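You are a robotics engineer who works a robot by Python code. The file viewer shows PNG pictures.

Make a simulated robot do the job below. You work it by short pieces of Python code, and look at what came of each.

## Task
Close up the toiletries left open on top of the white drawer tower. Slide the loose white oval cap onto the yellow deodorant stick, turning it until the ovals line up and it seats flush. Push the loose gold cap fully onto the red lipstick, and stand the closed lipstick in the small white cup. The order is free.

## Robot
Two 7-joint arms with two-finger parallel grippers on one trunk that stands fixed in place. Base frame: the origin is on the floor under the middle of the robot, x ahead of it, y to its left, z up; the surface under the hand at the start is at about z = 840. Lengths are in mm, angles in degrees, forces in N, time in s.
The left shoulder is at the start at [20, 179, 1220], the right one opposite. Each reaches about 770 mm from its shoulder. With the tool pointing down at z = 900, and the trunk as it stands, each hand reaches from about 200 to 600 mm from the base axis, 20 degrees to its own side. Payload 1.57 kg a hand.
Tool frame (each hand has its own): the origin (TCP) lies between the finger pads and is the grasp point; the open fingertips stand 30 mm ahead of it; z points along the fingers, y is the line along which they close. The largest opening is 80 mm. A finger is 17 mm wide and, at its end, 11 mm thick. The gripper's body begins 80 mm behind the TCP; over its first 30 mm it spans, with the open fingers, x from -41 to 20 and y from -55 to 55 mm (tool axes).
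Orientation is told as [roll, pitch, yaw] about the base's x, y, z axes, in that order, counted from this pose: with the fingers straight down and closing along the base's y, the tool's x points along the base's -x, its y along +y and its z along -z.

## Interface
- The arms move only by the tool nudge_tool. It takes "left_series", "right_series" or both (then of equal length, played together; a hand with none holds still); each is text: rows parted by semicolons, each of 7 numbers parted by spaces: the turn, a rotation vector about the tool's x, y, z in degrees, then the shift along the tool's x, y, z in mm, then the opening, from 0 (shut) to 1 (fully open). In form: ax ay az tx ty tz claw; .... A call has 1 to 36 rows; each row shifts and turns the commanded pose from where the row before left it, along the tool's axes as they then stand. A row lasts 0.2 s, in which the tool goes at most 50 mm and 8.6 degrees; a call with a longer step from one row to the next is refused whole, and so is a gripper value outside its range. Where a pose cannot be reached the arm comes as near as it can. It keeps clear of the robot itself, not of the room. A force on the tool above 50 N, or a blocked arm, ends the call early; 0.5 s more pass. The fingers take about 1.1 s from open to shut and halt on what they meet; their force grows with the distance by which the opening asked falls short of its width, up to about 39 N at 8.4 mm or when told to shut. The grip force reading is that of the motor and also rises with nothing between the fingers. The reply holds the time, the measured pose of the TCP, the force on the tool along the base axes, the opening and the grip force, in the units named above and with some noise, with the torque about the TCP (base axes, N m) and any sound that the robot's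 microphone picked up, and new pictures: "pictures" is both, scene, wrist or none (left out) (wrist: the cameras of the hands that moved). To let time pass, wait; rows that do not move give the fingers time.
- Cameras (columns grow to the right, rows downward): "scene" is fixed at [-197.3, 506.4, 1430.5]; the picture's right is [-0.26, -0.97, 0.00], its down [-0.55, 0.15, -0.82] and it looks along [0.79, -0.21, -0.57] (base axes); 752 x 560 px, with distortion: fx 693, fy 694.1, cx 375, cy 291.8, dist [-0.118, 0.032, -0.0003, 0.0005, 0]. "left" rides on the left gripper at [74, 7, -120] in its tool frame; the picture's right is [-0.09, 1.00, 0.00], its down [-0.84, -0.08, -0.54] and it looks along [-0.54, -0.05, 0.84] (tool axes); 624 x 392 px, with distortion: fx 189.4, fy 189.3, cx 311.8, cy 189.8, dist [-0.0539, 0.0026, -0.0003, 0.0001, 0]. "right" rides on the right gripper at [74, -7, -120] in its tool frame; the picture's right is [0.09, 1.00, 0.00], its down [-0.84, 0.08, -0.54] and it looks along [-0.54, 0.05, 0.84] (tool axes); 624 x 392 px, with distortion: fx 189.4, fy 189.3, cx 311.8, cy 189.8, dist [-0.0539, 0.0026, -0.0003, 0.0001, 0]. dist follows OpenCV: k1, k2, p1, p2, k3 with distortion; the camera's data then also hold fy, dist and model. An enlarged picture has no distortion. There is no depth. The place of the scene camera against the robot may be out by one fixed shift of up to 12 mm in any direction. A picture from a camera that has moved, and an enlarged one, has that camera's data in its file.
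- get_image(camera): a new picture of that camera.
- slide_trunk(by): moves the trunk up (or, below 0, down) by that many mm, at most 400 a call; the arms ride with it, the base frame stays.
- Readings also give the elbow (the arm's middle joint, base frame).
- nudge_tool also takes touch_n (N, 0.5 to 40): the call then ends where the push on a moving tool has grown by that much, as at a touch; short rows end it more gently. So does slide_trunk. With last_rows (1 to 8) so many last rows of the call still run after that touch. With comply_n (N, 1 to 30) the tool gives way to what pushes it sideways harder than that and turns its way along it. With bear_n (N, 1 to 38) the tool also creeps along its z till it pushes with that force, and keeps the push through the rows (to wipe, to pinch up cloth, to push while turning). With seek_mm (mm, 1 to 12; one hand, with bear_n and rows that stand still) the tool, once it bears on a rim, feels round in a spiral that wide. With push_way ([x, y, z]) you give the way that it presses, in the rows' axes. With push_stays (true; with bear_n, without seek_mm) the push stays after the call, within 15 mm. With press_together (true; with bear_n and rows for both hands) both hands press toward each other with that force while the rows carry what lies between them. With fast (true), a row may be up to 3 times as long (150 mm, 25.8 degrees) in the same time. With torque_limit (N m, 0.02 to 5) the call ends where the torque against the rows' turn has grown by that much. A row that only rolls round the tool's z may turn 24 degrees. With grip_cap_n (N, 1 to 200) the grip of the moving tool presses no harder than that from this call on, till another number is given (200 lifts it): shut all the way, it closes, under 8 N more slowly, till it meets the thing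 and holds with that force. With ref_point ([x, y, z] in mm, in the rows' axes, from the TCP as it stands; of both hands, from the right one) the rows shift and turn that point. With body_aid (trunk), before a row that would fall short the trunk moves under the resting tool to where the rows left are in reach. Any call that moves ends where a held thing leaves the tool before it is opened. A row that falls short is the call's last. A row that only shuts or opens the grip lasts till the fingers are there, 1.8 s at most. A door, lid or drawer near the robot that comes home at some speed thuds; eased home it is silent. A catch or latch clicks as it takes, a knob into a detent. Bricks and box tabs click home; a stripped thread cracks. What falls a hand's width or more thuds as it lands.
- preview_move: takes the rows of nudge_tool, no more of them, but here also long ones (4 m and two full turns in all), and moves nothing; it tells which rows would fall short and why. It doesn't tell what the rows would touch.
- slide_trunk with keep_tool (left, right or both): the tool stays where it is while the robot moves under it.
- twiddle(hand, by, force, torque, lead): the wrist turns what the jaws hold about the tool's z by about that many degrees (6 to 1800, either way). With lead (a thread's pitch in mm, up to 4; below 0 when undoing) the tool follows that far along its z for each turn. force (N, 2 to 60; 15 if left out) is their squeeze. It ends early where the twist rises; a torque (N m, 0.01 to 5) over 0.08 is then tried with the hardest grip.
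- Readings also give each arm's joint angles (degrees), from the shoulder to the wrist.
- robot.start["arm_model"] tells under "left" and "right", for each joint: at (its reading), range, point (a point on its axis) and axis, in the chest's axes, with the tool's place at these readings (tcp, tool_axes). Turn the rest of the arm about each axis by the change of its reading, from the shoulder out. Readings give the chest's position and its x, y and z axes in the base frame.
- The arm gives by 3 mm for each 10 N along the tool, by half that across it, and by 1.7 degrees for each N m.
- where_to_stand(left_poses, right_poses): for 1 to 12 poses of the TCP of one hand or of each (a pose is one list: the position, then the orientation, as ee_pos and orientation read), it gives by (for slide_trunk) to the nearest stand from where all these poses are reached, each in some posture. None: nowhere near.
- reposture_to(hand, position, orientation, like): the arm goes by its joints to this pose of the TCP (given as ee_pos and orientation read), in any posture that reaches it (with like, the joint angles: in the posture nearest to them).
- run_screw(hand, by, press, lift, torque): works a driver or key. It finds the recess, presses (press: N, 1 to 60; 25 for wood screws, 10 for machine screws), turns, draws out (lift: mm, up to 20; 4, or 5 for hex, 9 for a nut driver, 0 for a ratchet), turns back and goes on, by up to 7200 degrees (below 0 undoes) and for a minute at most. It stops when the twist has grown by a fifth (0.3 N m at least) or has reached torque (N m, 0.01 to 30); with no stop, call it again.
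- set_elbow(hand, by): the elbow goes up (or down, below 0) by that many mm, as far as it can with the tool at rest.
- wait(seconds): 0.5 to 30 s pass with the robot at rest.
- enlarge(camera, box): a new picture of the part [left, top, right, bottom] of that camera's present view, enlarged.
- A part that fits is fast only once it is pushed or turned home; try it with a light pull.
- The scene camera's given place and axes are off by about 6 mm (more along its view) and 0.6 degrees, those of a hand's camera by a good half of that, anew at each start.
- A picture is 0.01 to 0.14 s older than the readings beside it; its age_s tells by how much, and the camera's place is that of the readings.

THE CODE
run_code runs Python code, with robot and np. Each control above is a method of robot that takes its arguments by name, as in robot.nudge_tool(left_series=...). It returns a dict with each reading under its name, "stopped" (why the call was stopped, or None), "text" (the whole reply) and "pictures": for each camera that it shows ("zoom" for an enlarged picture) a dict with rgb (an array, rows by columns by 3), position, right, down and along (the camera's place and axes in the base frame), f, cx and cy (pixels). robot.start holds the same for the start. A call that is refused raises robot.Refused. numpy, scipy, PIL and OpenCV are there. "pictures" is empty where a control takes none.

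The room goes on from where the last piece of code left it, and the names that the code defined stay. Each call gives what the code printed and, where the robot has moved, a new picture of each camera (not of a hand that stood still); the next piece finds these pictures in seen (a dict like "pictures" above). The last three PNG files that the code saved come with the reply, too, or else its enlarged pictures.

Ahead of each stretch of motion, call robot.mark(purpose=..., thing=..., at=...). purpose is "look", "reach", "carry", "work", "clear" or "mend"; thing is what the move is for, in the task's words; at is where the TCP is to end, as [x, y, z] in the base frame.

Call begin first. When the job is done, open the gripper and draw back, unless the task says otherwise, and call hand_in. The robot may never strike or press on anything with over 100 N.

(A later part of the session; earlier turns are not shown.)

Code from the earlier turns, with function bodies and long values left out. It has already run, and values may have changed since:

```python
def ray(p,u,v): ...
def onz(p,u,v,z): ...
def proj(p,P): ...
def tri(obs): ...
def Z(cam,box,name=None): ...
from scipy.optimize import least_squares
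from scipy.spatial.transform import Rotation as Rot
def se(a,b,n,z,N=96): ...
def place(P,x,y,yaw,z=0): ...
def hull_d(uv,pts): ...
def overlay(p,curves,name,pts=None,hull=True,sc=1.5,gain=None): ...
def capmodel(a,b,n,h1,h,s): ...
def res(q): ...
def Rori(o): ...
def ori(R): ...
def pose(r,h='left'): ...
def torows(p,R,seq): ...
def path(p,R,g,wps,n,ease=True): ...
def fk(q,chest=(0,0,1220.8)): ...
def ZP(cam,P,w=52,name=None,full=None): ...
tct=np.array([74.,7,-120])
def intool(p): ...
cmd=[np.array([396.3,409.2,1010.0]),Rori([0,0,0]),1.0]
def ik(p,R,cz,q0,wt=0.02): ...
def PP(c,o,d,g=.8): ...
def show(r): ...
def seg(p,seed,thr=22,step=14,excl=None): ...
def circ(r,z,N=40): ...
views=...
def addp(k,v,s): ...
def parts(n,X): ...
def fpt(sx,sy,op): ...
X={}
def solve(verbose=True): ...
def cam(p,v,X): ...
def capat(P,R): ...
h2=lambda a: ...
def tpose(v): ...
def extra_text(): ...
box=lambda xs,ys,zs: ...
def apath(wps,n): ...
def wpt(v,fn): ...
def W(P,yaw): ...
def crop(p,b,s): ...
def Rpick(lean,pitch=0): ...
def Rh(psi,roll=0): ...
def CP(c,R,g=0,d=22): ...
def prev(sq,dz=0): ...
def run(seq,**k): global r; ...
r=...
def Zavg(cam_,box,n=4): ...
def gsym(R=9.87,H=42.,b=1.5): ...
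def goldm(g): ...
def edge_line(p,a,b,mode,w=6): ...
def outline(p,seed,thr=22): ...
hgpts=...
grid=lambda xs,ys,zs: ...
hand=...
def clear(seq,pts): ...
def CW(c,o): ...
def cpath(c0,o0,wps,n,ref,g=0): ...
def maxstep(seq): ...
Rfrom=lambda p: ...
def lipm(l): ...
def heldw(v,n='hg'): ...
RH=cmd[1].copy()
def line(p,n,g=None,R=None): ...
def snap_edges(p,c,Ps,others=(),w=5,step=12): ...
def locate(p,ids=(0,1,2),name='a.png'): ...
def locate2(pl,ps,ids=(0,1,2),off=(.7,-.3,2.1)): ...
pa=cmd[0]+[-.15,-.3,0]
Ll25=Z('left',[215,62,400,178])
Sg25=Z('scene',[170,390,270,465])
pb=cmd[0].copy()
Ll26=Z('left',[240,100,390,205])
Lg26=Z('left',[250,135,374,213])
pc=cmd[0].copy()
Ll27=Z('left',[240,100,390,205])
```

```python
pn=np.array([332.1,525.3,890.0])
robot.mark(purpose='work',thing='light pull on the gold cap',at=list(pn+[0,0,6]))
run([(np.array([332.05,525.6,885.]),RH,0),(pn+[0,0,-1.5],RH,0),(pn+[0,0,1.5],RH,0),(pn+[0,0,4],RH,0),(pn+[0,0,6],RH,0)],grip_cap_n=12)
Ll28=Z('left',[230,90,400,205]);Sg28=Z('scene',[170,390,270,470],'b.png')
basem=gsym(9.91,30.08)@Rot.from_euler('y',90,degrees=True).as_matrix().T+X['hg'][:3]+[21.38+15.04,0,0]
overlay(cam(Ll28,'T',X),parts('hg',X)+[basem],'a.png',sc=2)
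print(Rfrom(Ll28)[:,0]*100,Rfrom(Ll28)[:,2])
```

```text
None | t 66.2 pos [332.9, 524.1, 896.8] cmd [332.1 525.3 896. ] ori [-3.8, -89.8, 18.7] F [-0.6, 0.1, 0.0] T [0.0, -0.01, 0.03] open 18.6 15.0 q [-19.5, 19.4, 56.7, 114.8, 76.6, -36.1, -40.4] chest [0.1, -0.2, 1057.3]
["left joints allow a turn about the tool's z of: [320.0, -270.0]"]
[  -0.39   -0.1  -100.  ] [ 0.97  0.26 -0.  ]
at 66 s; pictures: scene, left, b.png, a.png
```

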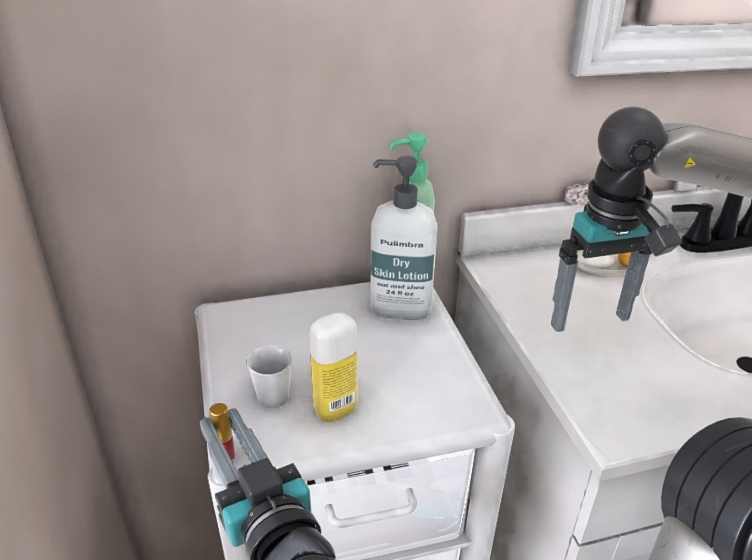

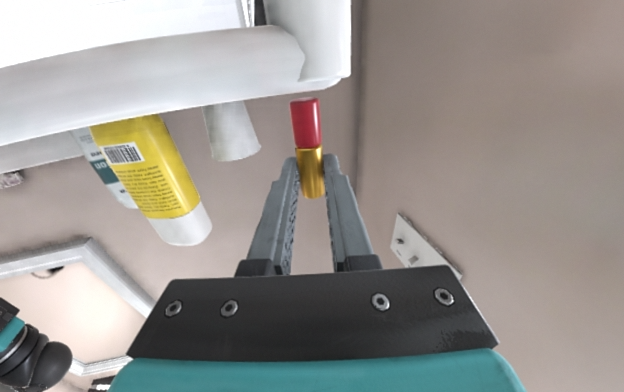

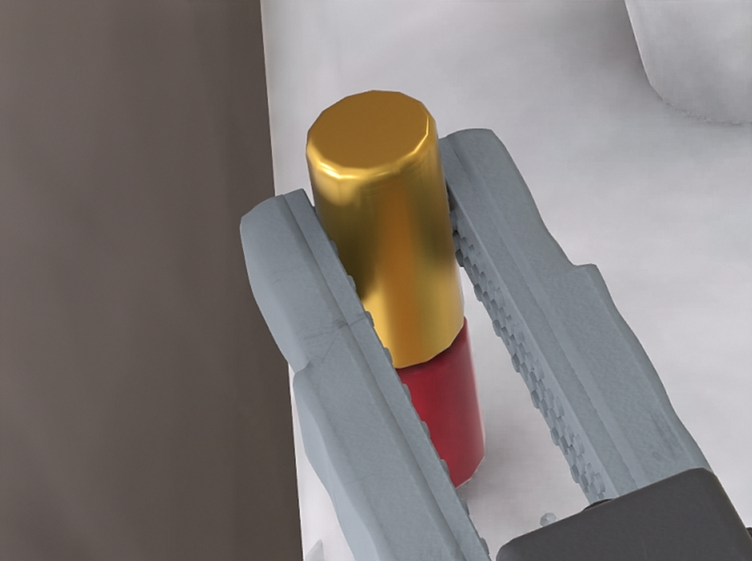

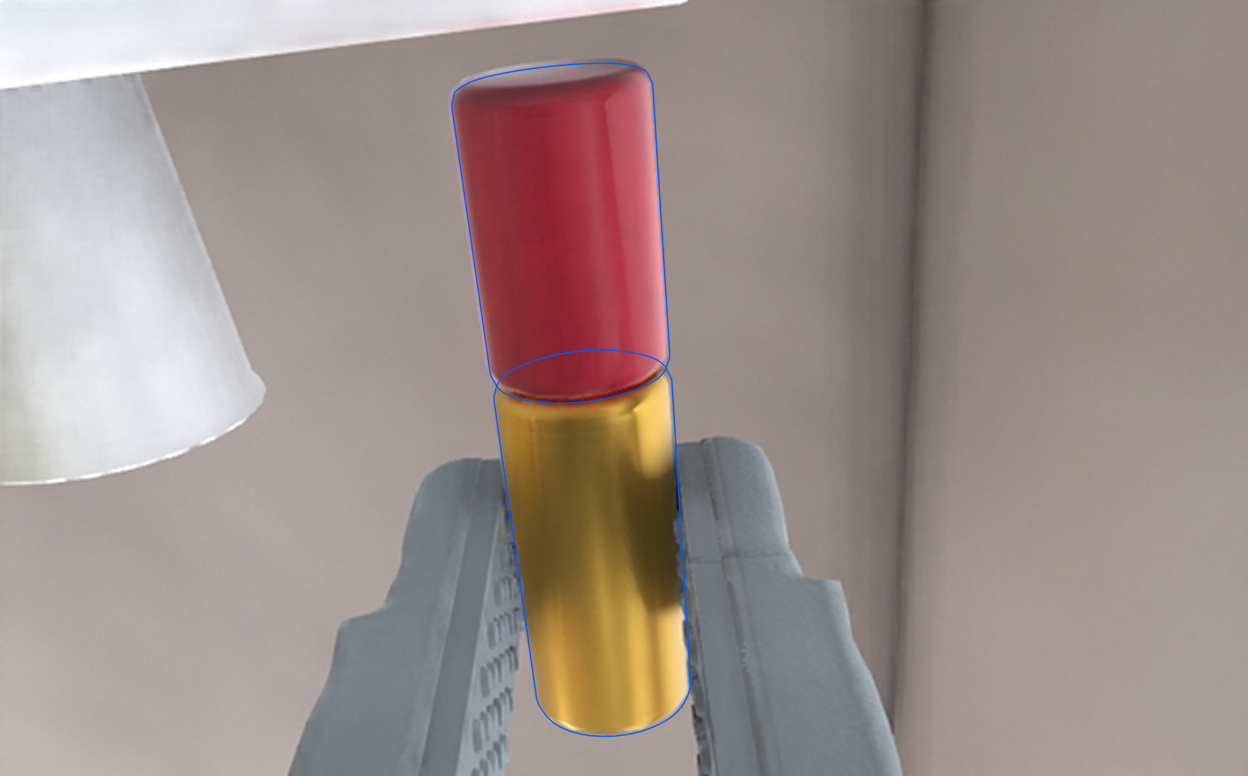

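```python
hc=X['hg'][:3].copy();bot=hc+[21.38+30.2,0,0]
R2h=Rori([0,-90,-3]);spot=np.array([386.,490,839.6])
b0=cmd[0]+cmd[1]@bot;print(b0)
seq=cpath(b0,[0,-90,15],[([368,511,849],[0,-90,6]),([*spot[:2],843],[0,-90,-3])],9,bot)
seq+=[(np.array([*spot[:2],z])-R2h@bot,R2h,0) for z in (841.5,840.3,839.4,838.7,838.2)]
print(maxstep(seq),clear(seq,hand),prev(seq))
robot.mark(purpose='mend',thing='closed lipstick, stood down to grip it higher for the cup',at=list(seq[-1][0]))
run(seq)
L29=robot.get_image(camera='left')['pictures']['left'];print(L29['position'],cmd[0]+cmd[1]@tct,Rfrom(L29)[:,0]*100)
Ll29=Z('left',[230,90,400,205]);overlay(cam(Ll29,'T',X),parts('hg',X)+[basem],'a.png',sc=1.5);Sg29=ZP('scene',spot+[0,0,36],55,'b.png')
Rg29=Z('right',[560,140,624,200],'c.png')
```

```text
[353.16 531.07 845.06]
(np.float64(2.841629482836848), np.float64(7.412967238892252)) {'deo': 39, 'cup': 21, 'lip': 0, 'lot': 230, 'wall': 180, 'top': 39} every row is in reach
None | t 69.2 pos [363.4, 490.5, 890.4] cmd [364.19 491.02 889.14] ori [144.3, -89.9, -147.1] F [-0.7, 0.0, 3.2] T [-0.01, -0.02, -0.01] open 18.6 15.2 q [-15.9, 25.5, 53.6, 104.8, 97.8, -47.4, -58.5] chest [-0.0, -0.3, 1057.4]
["left joints allow a turn about the tool's z of: [110.0, -270.0]"]
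[243.7 504.8 816.8] [244.72 504.29 815.14] [   0.22    0.   -100.  ]
at 69 s; pictures: scene, left, a.png, b.png, c.png
```

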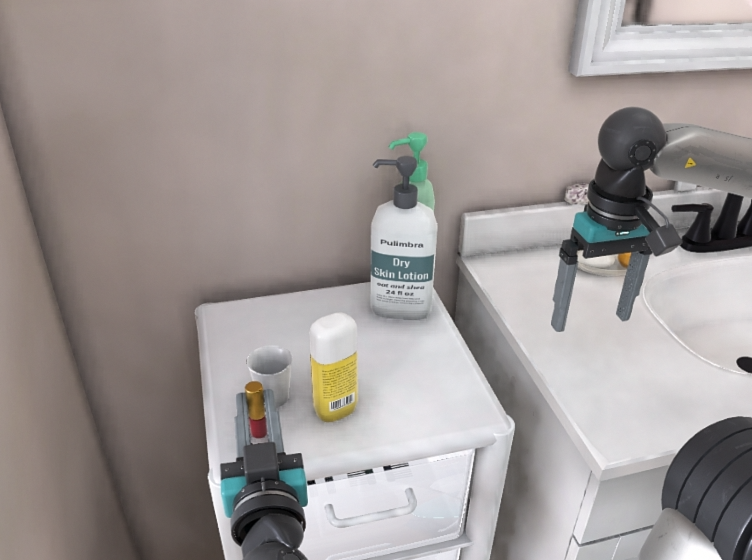

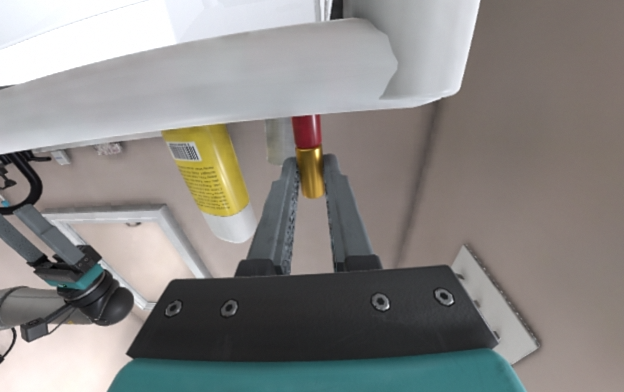

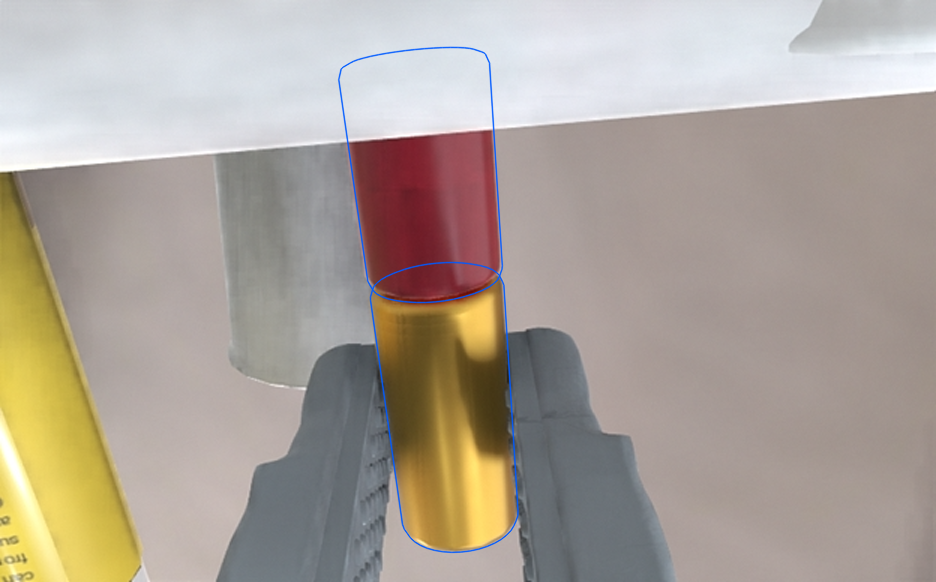

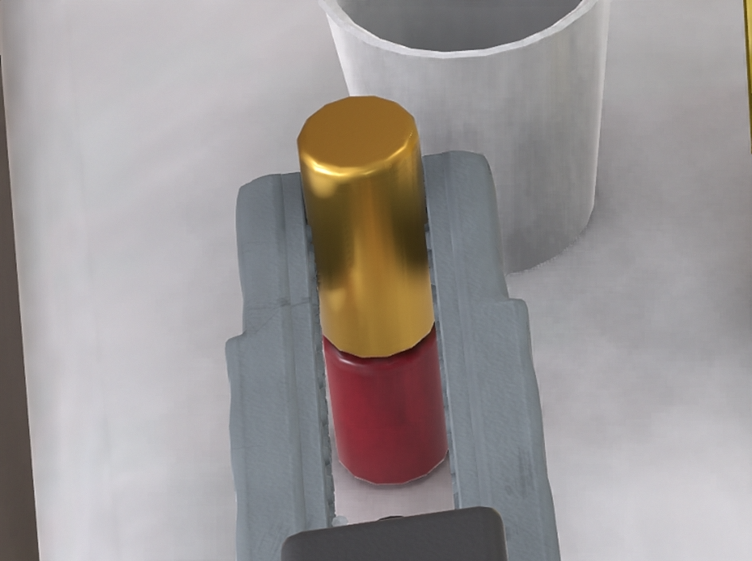

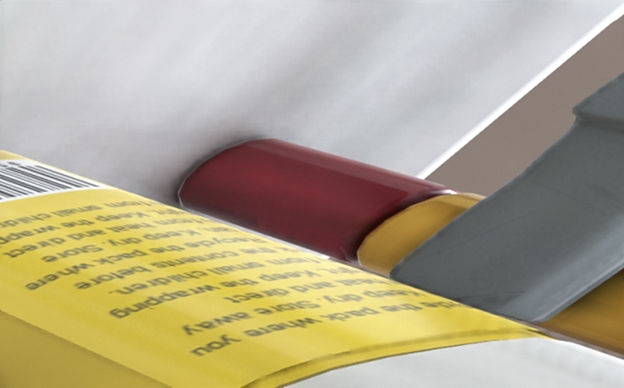

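```python
R3=Rori([0,-72,-3]);ref=np.array([0,0,19.5]);g3=np.array([386,489.9,906.2])-R3@ref
robot.mark(purpose='mend',thing='closed lipstick, higher grip for the cup',at=list(g3))
p_=cmd[0]+[0,0,.9]
seq=[(p_,R2h,0),(p_,R2h,.39)]
sv=list(cmd);cmd[:]=[p_,R2h,.39]
seq+=cpath(p_+R2h@ref,[0,-90,-3],[([386,489.9,906.2],[0,-72,-3],.39)],6,ref);cmd[:]=sv
cupc=np.array([442.2,465.9])
fut=[(np.array(c)-R3@ref,R3,0) for c in ([388,489,975],[*cupc,985],[*cupc,905])]
print(maxstep(seq),clear(seq,hand),clear(fut,hand),prev(seq+fut))
run(seq)
Ll30=Z('left',[215,70,410,200]);Sg30=ZP('scene',spot+[0,0,36],55)
def closed(x,y,z): return [gsym(9.91,30.1)+[x,y,z+15.05],gsym(9.94,42.76)+[x,y,z+30.15+21.38]]
def inhand(p,guess,name='a.png',fingers=None):
    R=Rfrom(p);c=cam(p,'T',X);q=np.array(guess,float)
    M=lambda q:[P@R+q[:3] for P in closed(0,0,0)]
    for w in (14,6,4):
        pts=snap_edges(p,c,M(q),[],w,8)
        s=least_squares(lambda a:np.r_[np.min([hull_d(proj(c,P),pts) for P in M(a)],0)-a[3],(a[3]+.7)/.5,(a[:3]-guess)/2],np.r_[q,0],loss='cauchy');q=s.x[:3]
    overlay(c,M(q),name,pts,sc=1.5);print('bottom in tool',q,'vs',guess,'world diff',R@(q-guess),'bias',s.x[3]);return q
bot3=inhand(Ll30,R3.T@(spot-g3))
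overlay(cam(Sg30,'S',X),closed(*spot),'b.png',sc=1);None
```

```text
(np.float64(4.125000000000007), np.float64(5.144678393066922)) {'deo': 39, 'cup': 19, 'lip': 5, 'lot': 227, 'wall': 186, 'top': 40} {'deo': 17, 'cup': 0, 'lip': 9, 'lot': 172, 'wall': 187, 'top': 25} every row is in reach
None | t 71.4 pos [368.2, 490.3, 912.4] cmd [367.48 490.87 912.23] ori [0.4, -71.7, -3.2] F [0.1, 0.2, 0.0] T [0.02, -0.02, -0.02] open 31.5 0.0 q [-24.4, 41.1, 54.6, 111.6, 81.4, -52.9, -27.7] chest [0.1, -0.2, 1057.3]
["left joints allow a turn about the tool's z of: [140.0, -230.0]"]
bottom in tool [63.49  0.08 39.76] vs [63.34  0.1  40.08] world diff [-0.35 -0.01 -0.04] bias -1.1150517374543256
at 71 s; pictures: scene, left, a.png, b.png
```

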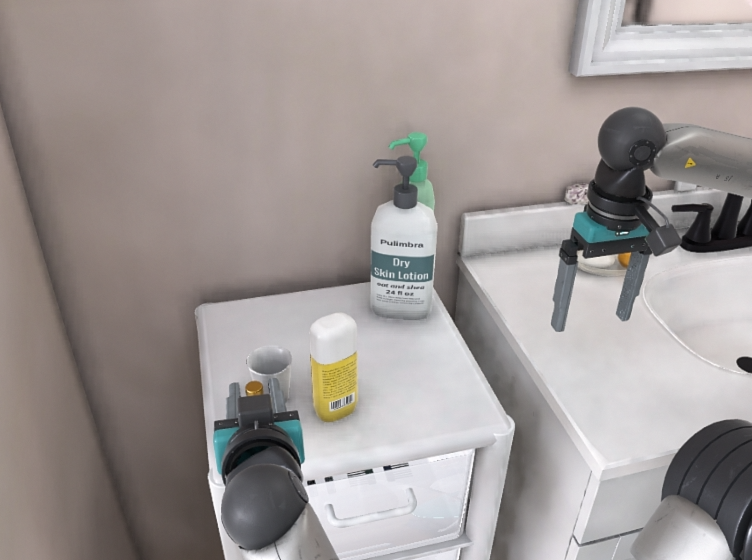

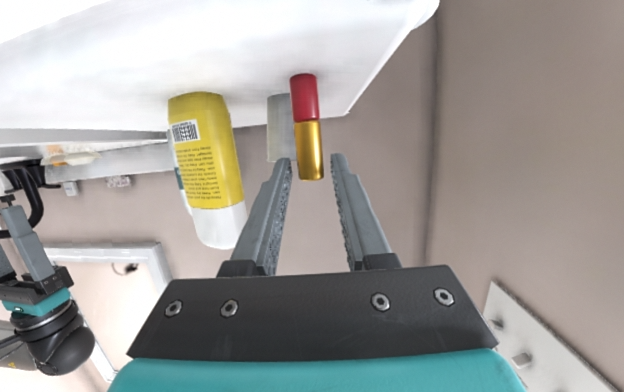

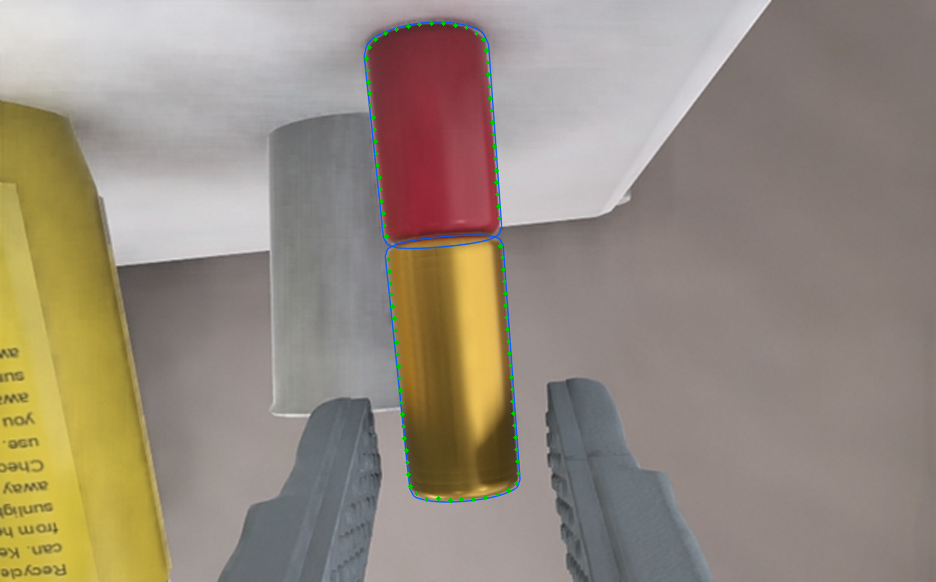

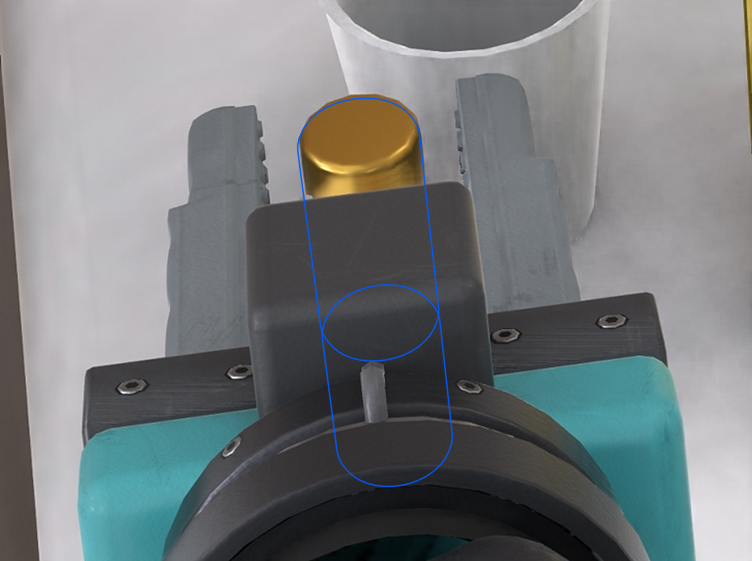

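```python
run([(g3,R3,0)],grip_cap_n=10)
Ll31=Z('left',[215,70,410,200]);b31=inhand(Ll31,bot3,'b.png')
if 17.5<r['left_opening']<19.2 and np.linalg.norm(b31-bot3)<1.5:
    robot.mark(purpose='carry',thing='closed lipstick into the small white cup',at=list(np.array([*cupc,842.4])-R3@b31))
    run([(g3+[0,0,d],R3,0) for d in (.8,2,3.5,5,7,9,10)])
    Ll32=Z('left',[215,70,410,200]);b32=inhand(Ll32,b31,'a.png')
```

```text
None | t 72.8 pos [368.2, 490.4, 912.6] cmd [367.48 490.87 912.23] ori [0.4, -71.7, -3.2] F [0.9, 0.1, -0.6] T [-0.03, 0.02, 0.03] open 18.7 9.4 q [-24.4, 41.1, 54.6, 111.6, 81.5, -52.9, -27.7] chest [0.1, -0.2, 1057.3]
["left joints allow a turn about the tool's z of: [140.0, -230.0]"]
bottom in tool [63.7   0.01 39.69] vs [63.49  0.08 39.76] world diff [-0.13 -0.06 -0.17] bias -1.2101165839331285
None | t 74.4 pos [368.6, 491.2, 922.3] cmd [367.48 490.87 922.23] ori [0.4, -71.7, -3.2] F [0.5, 0.0, -0.4] T [0.02, -0.01, 0.0] open 18.7 8.6 q [-24.3, 42.0, 55.3, 112.2, 81.1, -53.7, -25.9] chest [0.1, -0.2, 1057.3]
["left joints allow a turn about the tool's z of: [140.0, -230.0]"]
bottom in tool [63.77 -0.03 39.58] vs [63.7   0.01 39.69] world diff [-0.14 -0.03 -0.04] bias -1.2068996965624423
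at 74 s; pictures: scene, left, b.png, a.png
```

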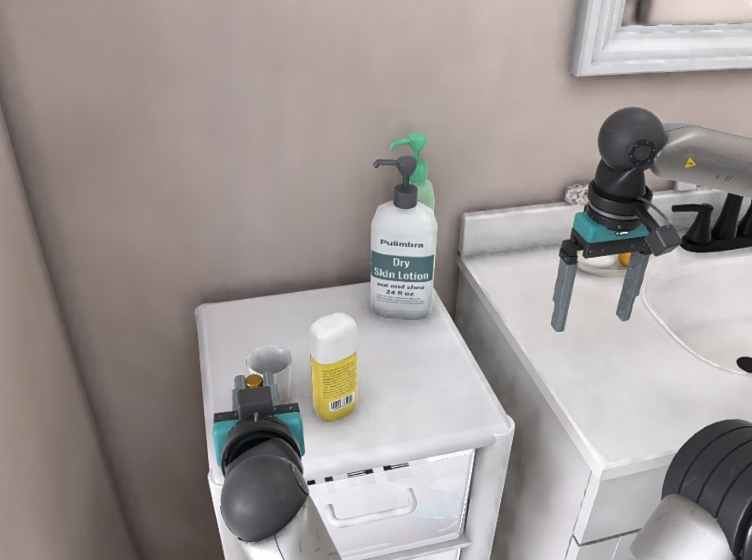

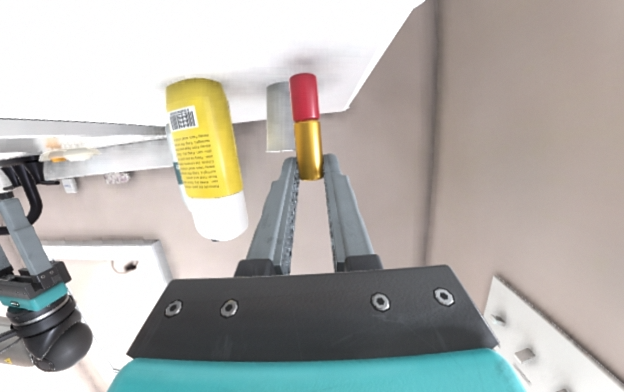

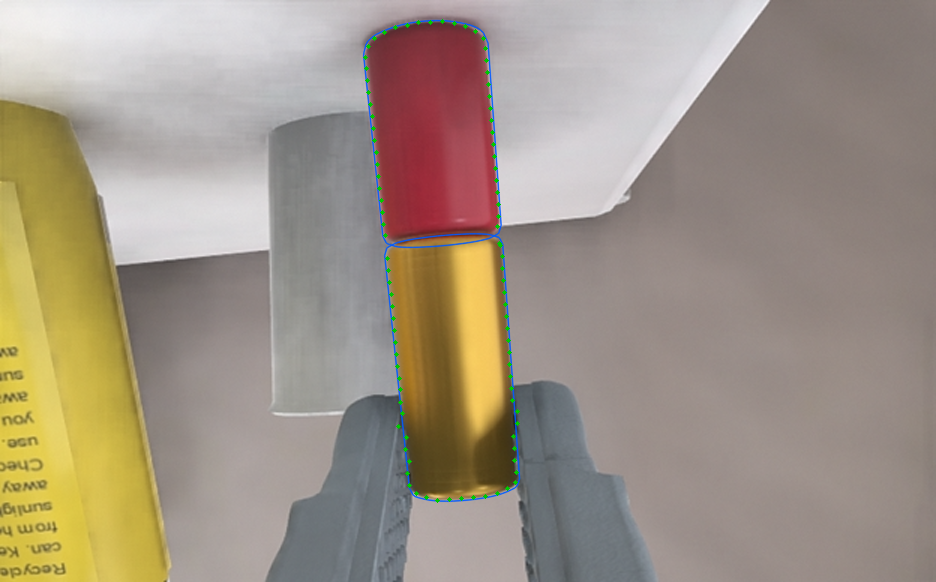

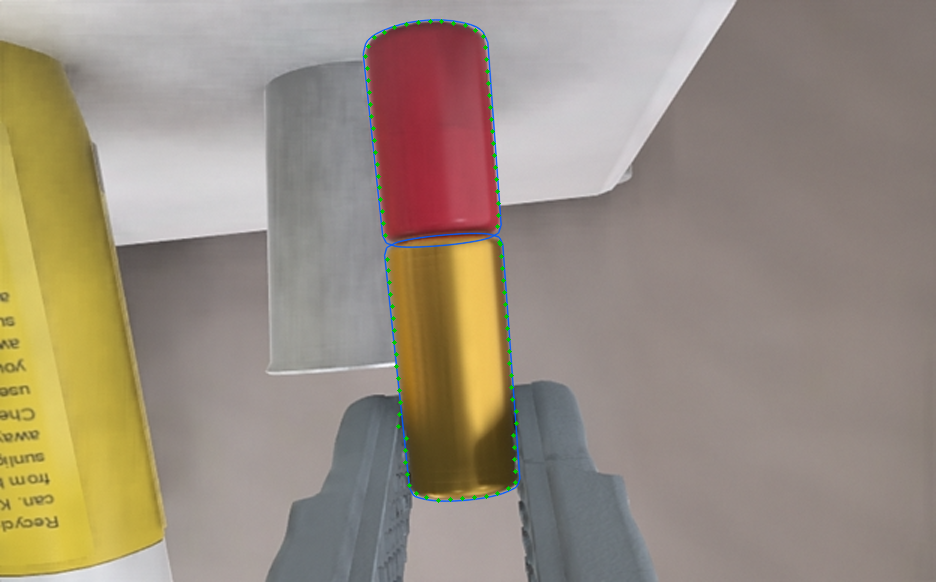

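```python
botc=R3.T@(spot-g3);R4=Rori([0,-72,-8]);tg=np.array([440.6,465.9])
seq=cpath(cmd[0]+R3@botc,[0,-72,-3],[([389.5,488.5,898],[0,-72,-4]),([412,479,916],[0,-72,-6]),([437,467.5,909],[0,-72,-7.7]),([*tg,885],[0,-72,-8]),([*tg,853],[0,-72,-8])],20,botc)
heldL=np.vstack(closed(0,0,0))@R3+botc
print(maxstep(seq),clear(seq,hand),prev(seq))
for s in seq:
    b=s[0]+s[1]@botc;d=np.hypot(*(b[:2]-cupc));print(b,round(np.hypot(max(0,abs(d-26.4)-11),max(0,b[2]-900)),1))
robot.mark(purpose='carry',thing='closed lipstick into the small white cup',at=list(np.array([*tg,842.4])-R4@botc))
run(seq)
Ll33=Z('left',[215,70,410,200]);views['tmp']=('L',cmd[0]+[.6,0,.2],Rfrom(Ll33));overlay(cam(Ll33,'tmp',X),parts('cup',X),'a.png',sc=2);print(Ll33['position'],cmd[0]+cmd[1]@tct)
Sg33=ZP('scene',[442,466,890],55,'b.png')
```

```text
(np.float64(0.8379933414114593), np.float64(13.449256890797814)) {'deo': 20, 'cup': 8, 'lip': 12, 'lot': 173, 'wall': 186, 'top': 30} every row is in reach
[386.01 489.99 853.08] 23.7
[386.08 489.97 858.27] 23.7
[386.26 489.89 864.9 ] 23.5
[386.62 489.74 872.62] 23.1
[387.22 489.48 880.99] 22.4
[388.15 489.08 889.5 ] 21.4
[389.43 488.53 897.64] 20.0
[394.31 486.5  906.13] 16.0
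[404.15 482.37 913.69] 14.3
[414.42 477.93 915.91] 15.9
[426.57 472.34 913.9 ] 13.9
[435.95 467.98 910.1 ] 13.4
[438.84 466.68 903.07] 12.3
[440.34 466.01 891.39] 13.5
[440.6  465.9  881.42] 13.8
[440.6  465.9  873.09] 13.8
[440.6  465.9  865.97] 13.8
[440.6  465.9  860.19] 13.8
[440.6  465.9  855.84] 13.8
[440.6 465.9 853. ] 13.8
None | t 78.8 pos [422.7, 467.8, 924.4] cmd [422.23 468.38 925.63] ori [0.6, -71.9, -8.6] F [-0.7, -0.5, -0.4] T [-0.03, -0.02, 0.03] open 18.6 9.2 q [-18.8, 51.2, 43.0, 106.1, 83.5, -47.4, -25.5] chest [-0.3, -0.1, 1057.1]
["left joints allow a turn about the tool's z of: [140.0, -200.0]"]
[287.8 493.2 892.3] [287.54 494.38 892.33]
at 79 s; pictures: scene, left, a.png, b.png
```

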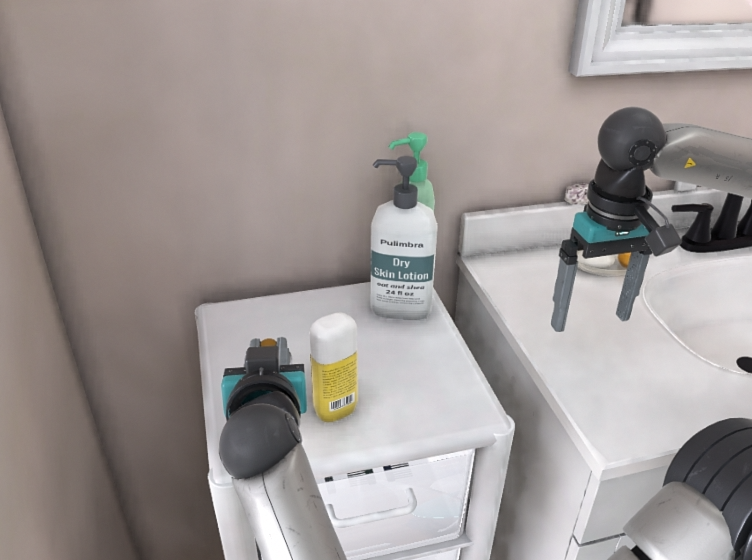

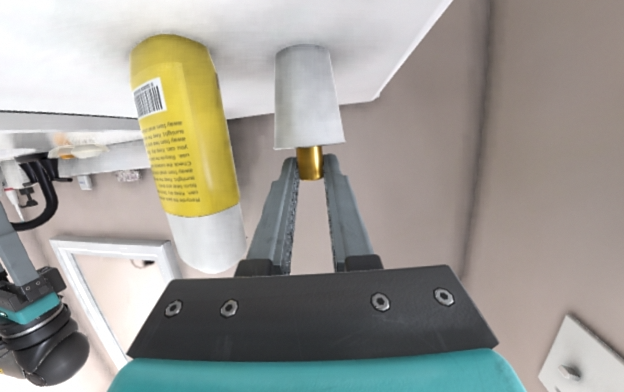

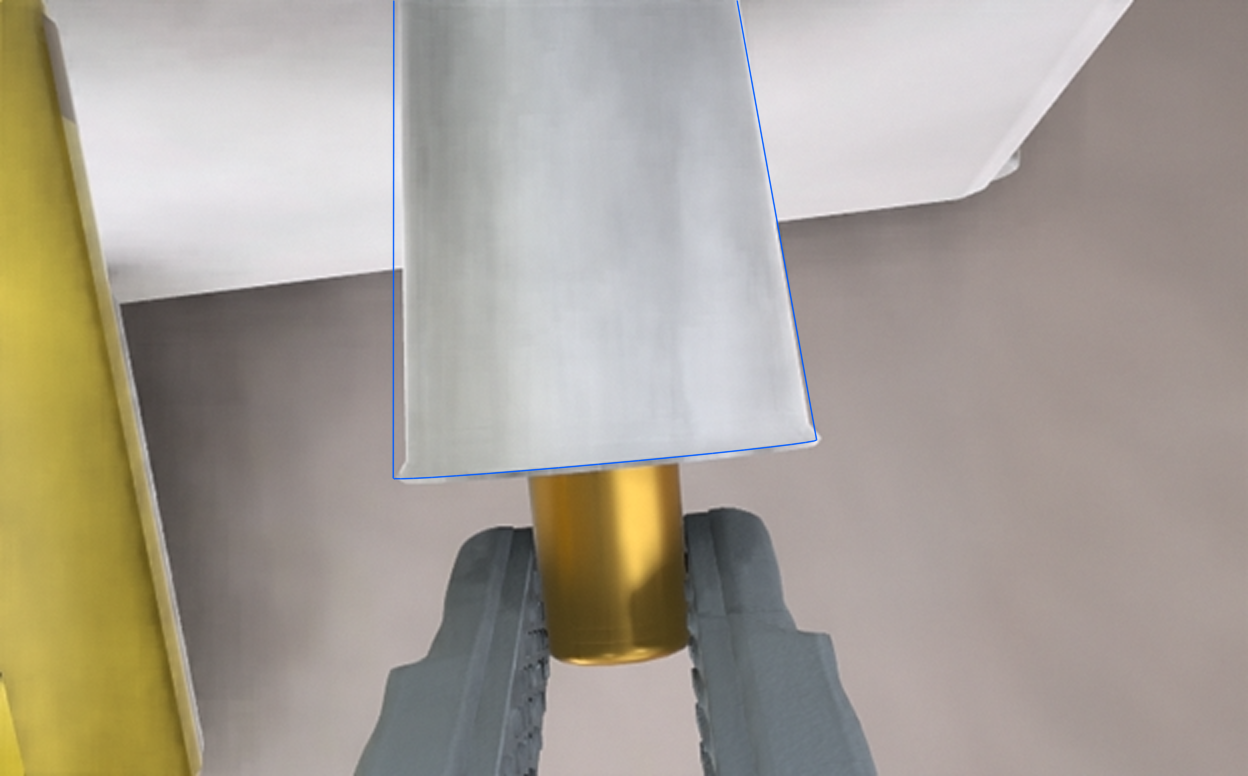

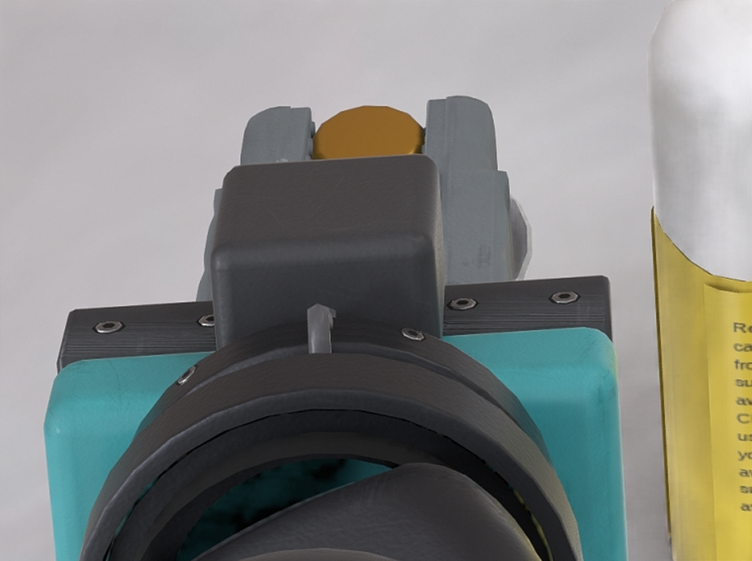

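```python
pa=cmd[0]+[0,.4,0]
run([(pa-[0,0,d],R4,0) for d in (1.5,3,4.3,5.4,6.4,7.3,8.1,8.8,9.5,10.2,10.9,11.6,12.3)],touch_n=2)
if r['stopped']: cmd[:]=[np.array([pa[0],pa[1],r['left_ee_pos'][2]]),R4,0]
Ll34=Z('left',[190,45,430,200]);views['tmp']=('L',cmd[0]+[.6,-.4,0],Rfrom(Ll34));overlay(cam(Ll34,'tmp',X),parts('cup',X)+[heldL@R4.T+views['tmp'][1]],'a.png',sc=2);print(Ll34['position'],cmd[0]+cmd[1]@tct,'bottom',cmd[0]+R4@botc)
```

```text
stopped in row 12 (left hand): the force on the tool changed by as much as was asked; the commanded pose now lies on the row's line, as far along as the tool got | t 81.7 pos [421.7, 468.0, 916.9] cmd [421.7 468.  916.9] ori [0.4, -71.9, -8.3] F [-1.2, 0.0, 0.5] T [-0.03, 0.0, 0.0] open 18.6 9.5 q [-18.8, 50.2, 42.5, 105.6, 83.8, -46.9, -27.0] chest [-0.3, -0.2, 1057.1]
["left joints allow a turn about the tool's z of: [140.0, -240.0]", "stopped in row 12 (left hand): the force on the tool changed by as much as was asked; the commanded pose now lies on the row's line, as far along as the tool got"]
[286.8 495.6 883.9] [287.54 494.78 883.6 ] bottom [440.6  466.3  844.27]
at 82 s; pictures: scene, left, a.png
```

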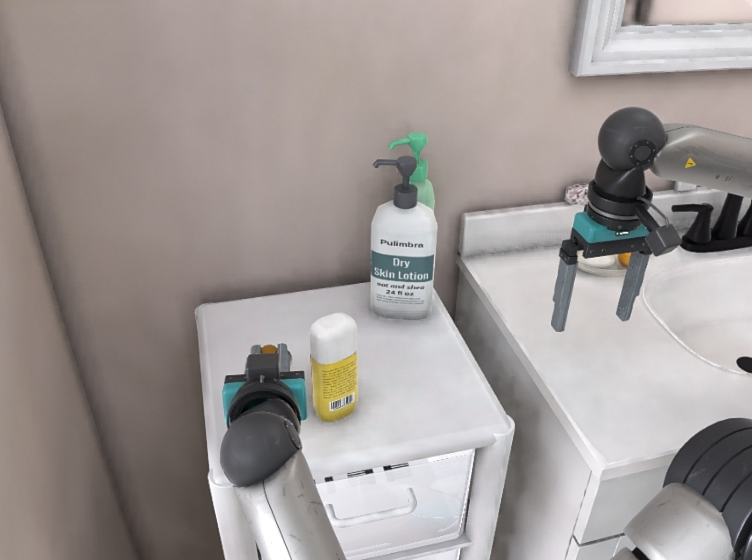

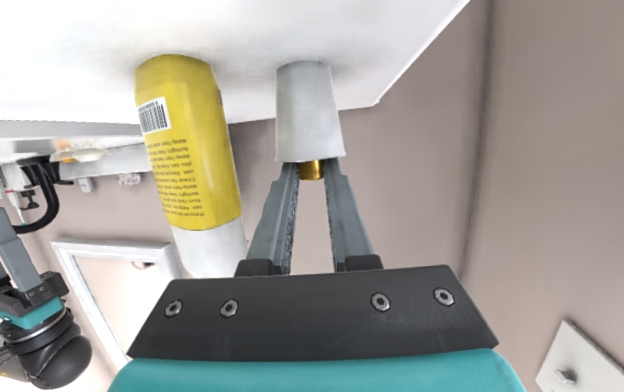

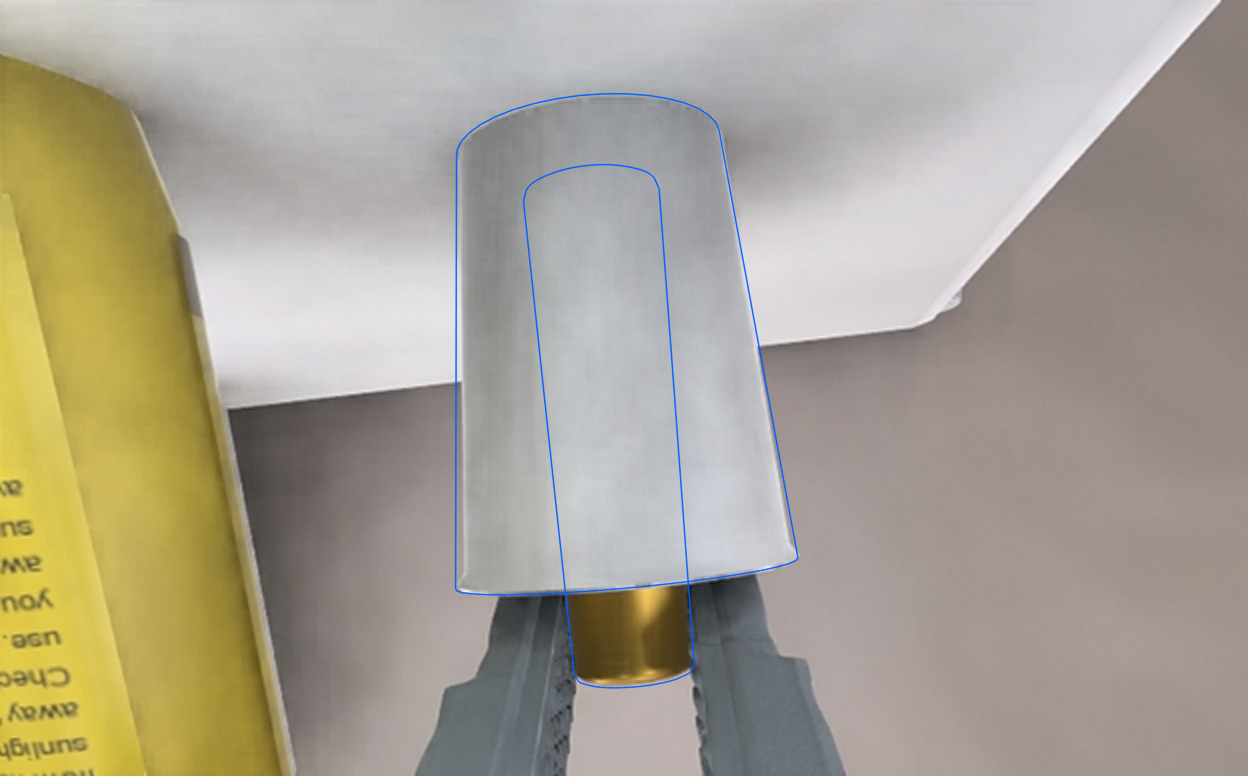

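```python
p_=cmd[0].copy();end=np.array([360,492,1025.])
robot.mark(purpose='clear',thing='closed lipstick in the small white cup',at=list(end))
seq=[(p_,R4,.295),(p_+[0,0,1.5],R4,.295),(p_+[0,0,4],R4,.295),(p_+[-.5,0,8],R4,.34),(p_+[-1.5,.2,14],R4,.4),(p_+[-4,.6,23],R4,.44),(p_+[-10,2,36],R4,.48),(p_+[-19,5,52],R4,.54),(p_+[-30,10,68],R4,.62),(p_+[-41,15,83],R4,.74),(p_+[-51,19,95],R4,.87),(p_+[-58,22,103],R4,1),(end,R4,1)]
print(clear(seq,hand),prev(seq))
run(seq)
Sf=Z('scene',[200,295,400,450],'a.png')
Lf=robot.get_image(camera='left')['pictures']['left'];Lz=ZP('left',[435,450,890],100,'b.png',Lf)
Sf2=Z('scene',[225,330,315,415]);overlay(cam(Sf2,'S',X),closed(440.6,466,843),'c.png',sc=1);None
```

```text
{'deo': 20, 'cup': 0, 'lip': 15, 'lot': 174, 'wall': 172, 'top': 25} every row is in reach
None | t 84.9 pos [359.6, 490.1, 1025.2] cmd [ 360.  492. 1025.] ori [0.4, -71.9, -8.1] F [0.6, 0.8, -0.6] T [-0.03, 0.0, -0.01] open 79.8 0.0 q [-22.0, 54.3, 65.9, 110.1, 90.0, -65.8, -20.1] chest [-0.3, -0.1, 1057.1]
["left joints allow a turn about the tool's z of: [150.0, -190.0]"]
at 85 s; pictures: scene, left, a.png, b.png, c.png
```

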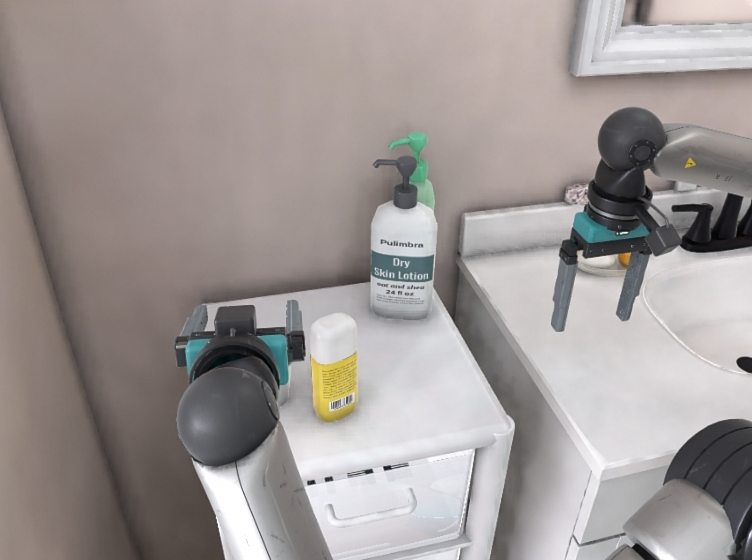

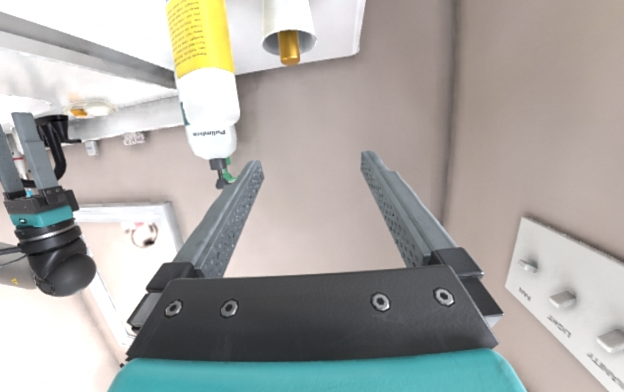

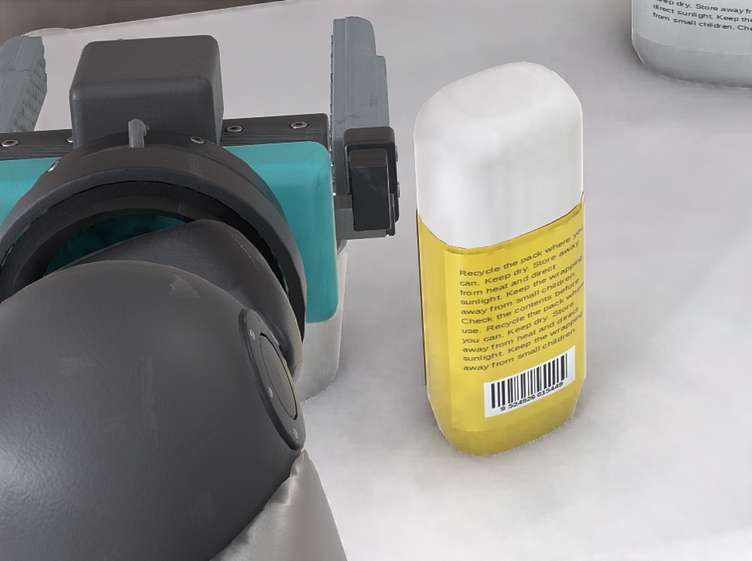

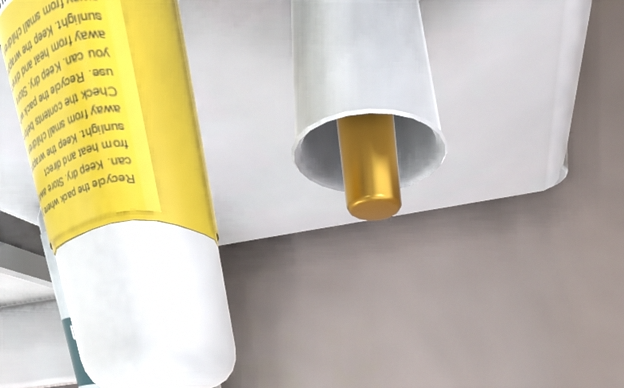

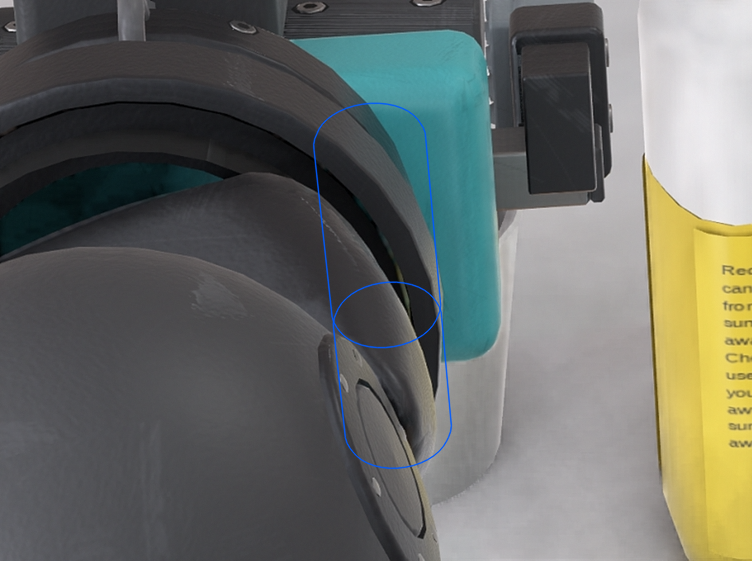

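```python
views['tmp']=('L',cmd[0]+[0,-.6,0],Rfrom(Lz));overlay(cam(Lz,'tmp',X),parts('rim',X)+closed(440.6,466,843),'a.png',sc=1.5)
end=cmd[0]+[-35,12,50];seq=line(end,5);print(prev(seq),clear(seq,hand))
robot.mark(purpose='clear',thing='hands clear of the toiletries',at=list(end))
run(seq)
Sf=Z('scene',[190,270,450,470],'b.png')
```

```text
every row is in reach {'deo': 57, 'cup': 119, 'lip': 108, 'lot': 237, 'wall': 160, 'top': 153}
None | t 86.3 pos [324.1, 503.6, 1074.7] cmd [ 325.  504. 1075.] ori [0.4, -71.9, -8.1] F [0.3, -0.1, 0.3] T [0.02, -0.03, 0.01] open 79.8 0.0 q [-21.4, 57.9, 76.4, 108.0, 93.9, -75.9, -18.3] chest [-0.3, -0.1, 1057.1]
["left joints allow a turn about the tool's z of: [150.0, -190.0]"]
at 86 s; pictures: scene, left, a.png, b.png
```

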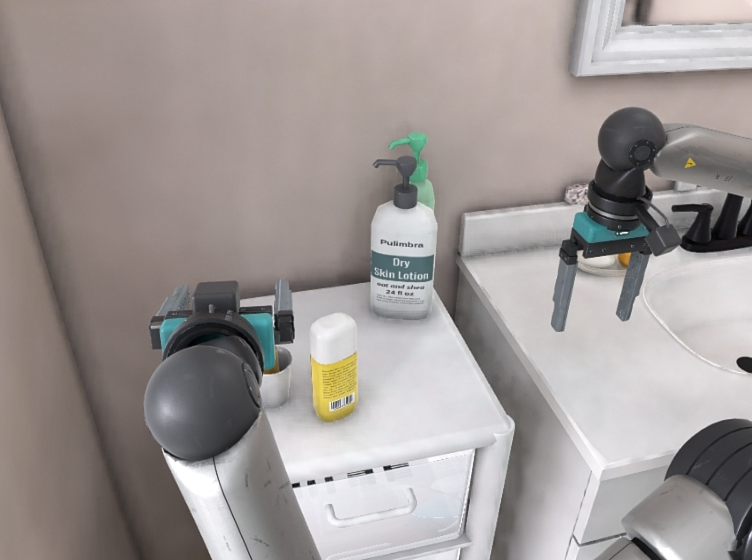

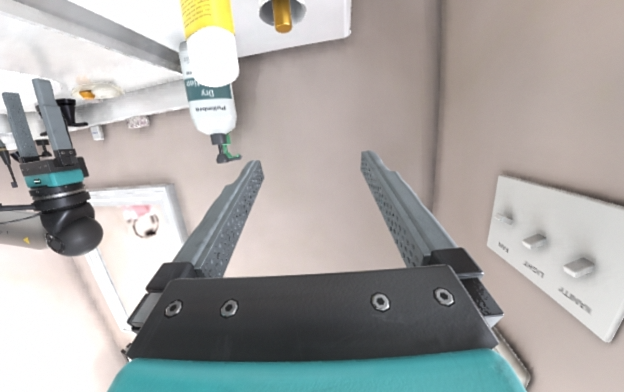

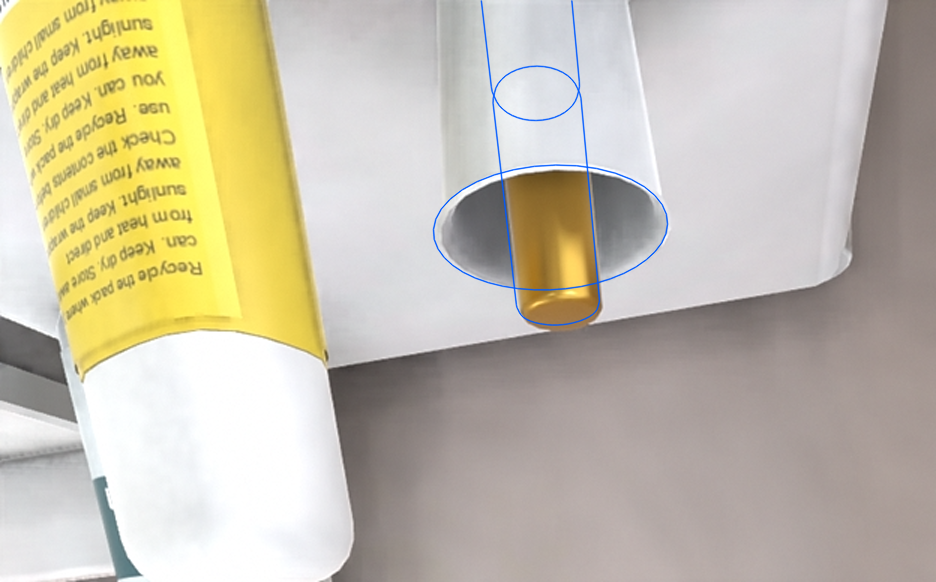

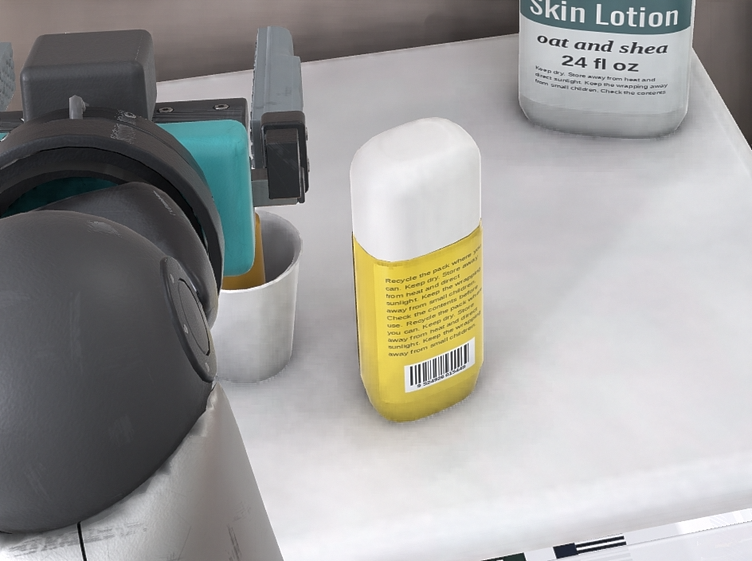

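Request:
hand_in()

```text
Handed in.
```

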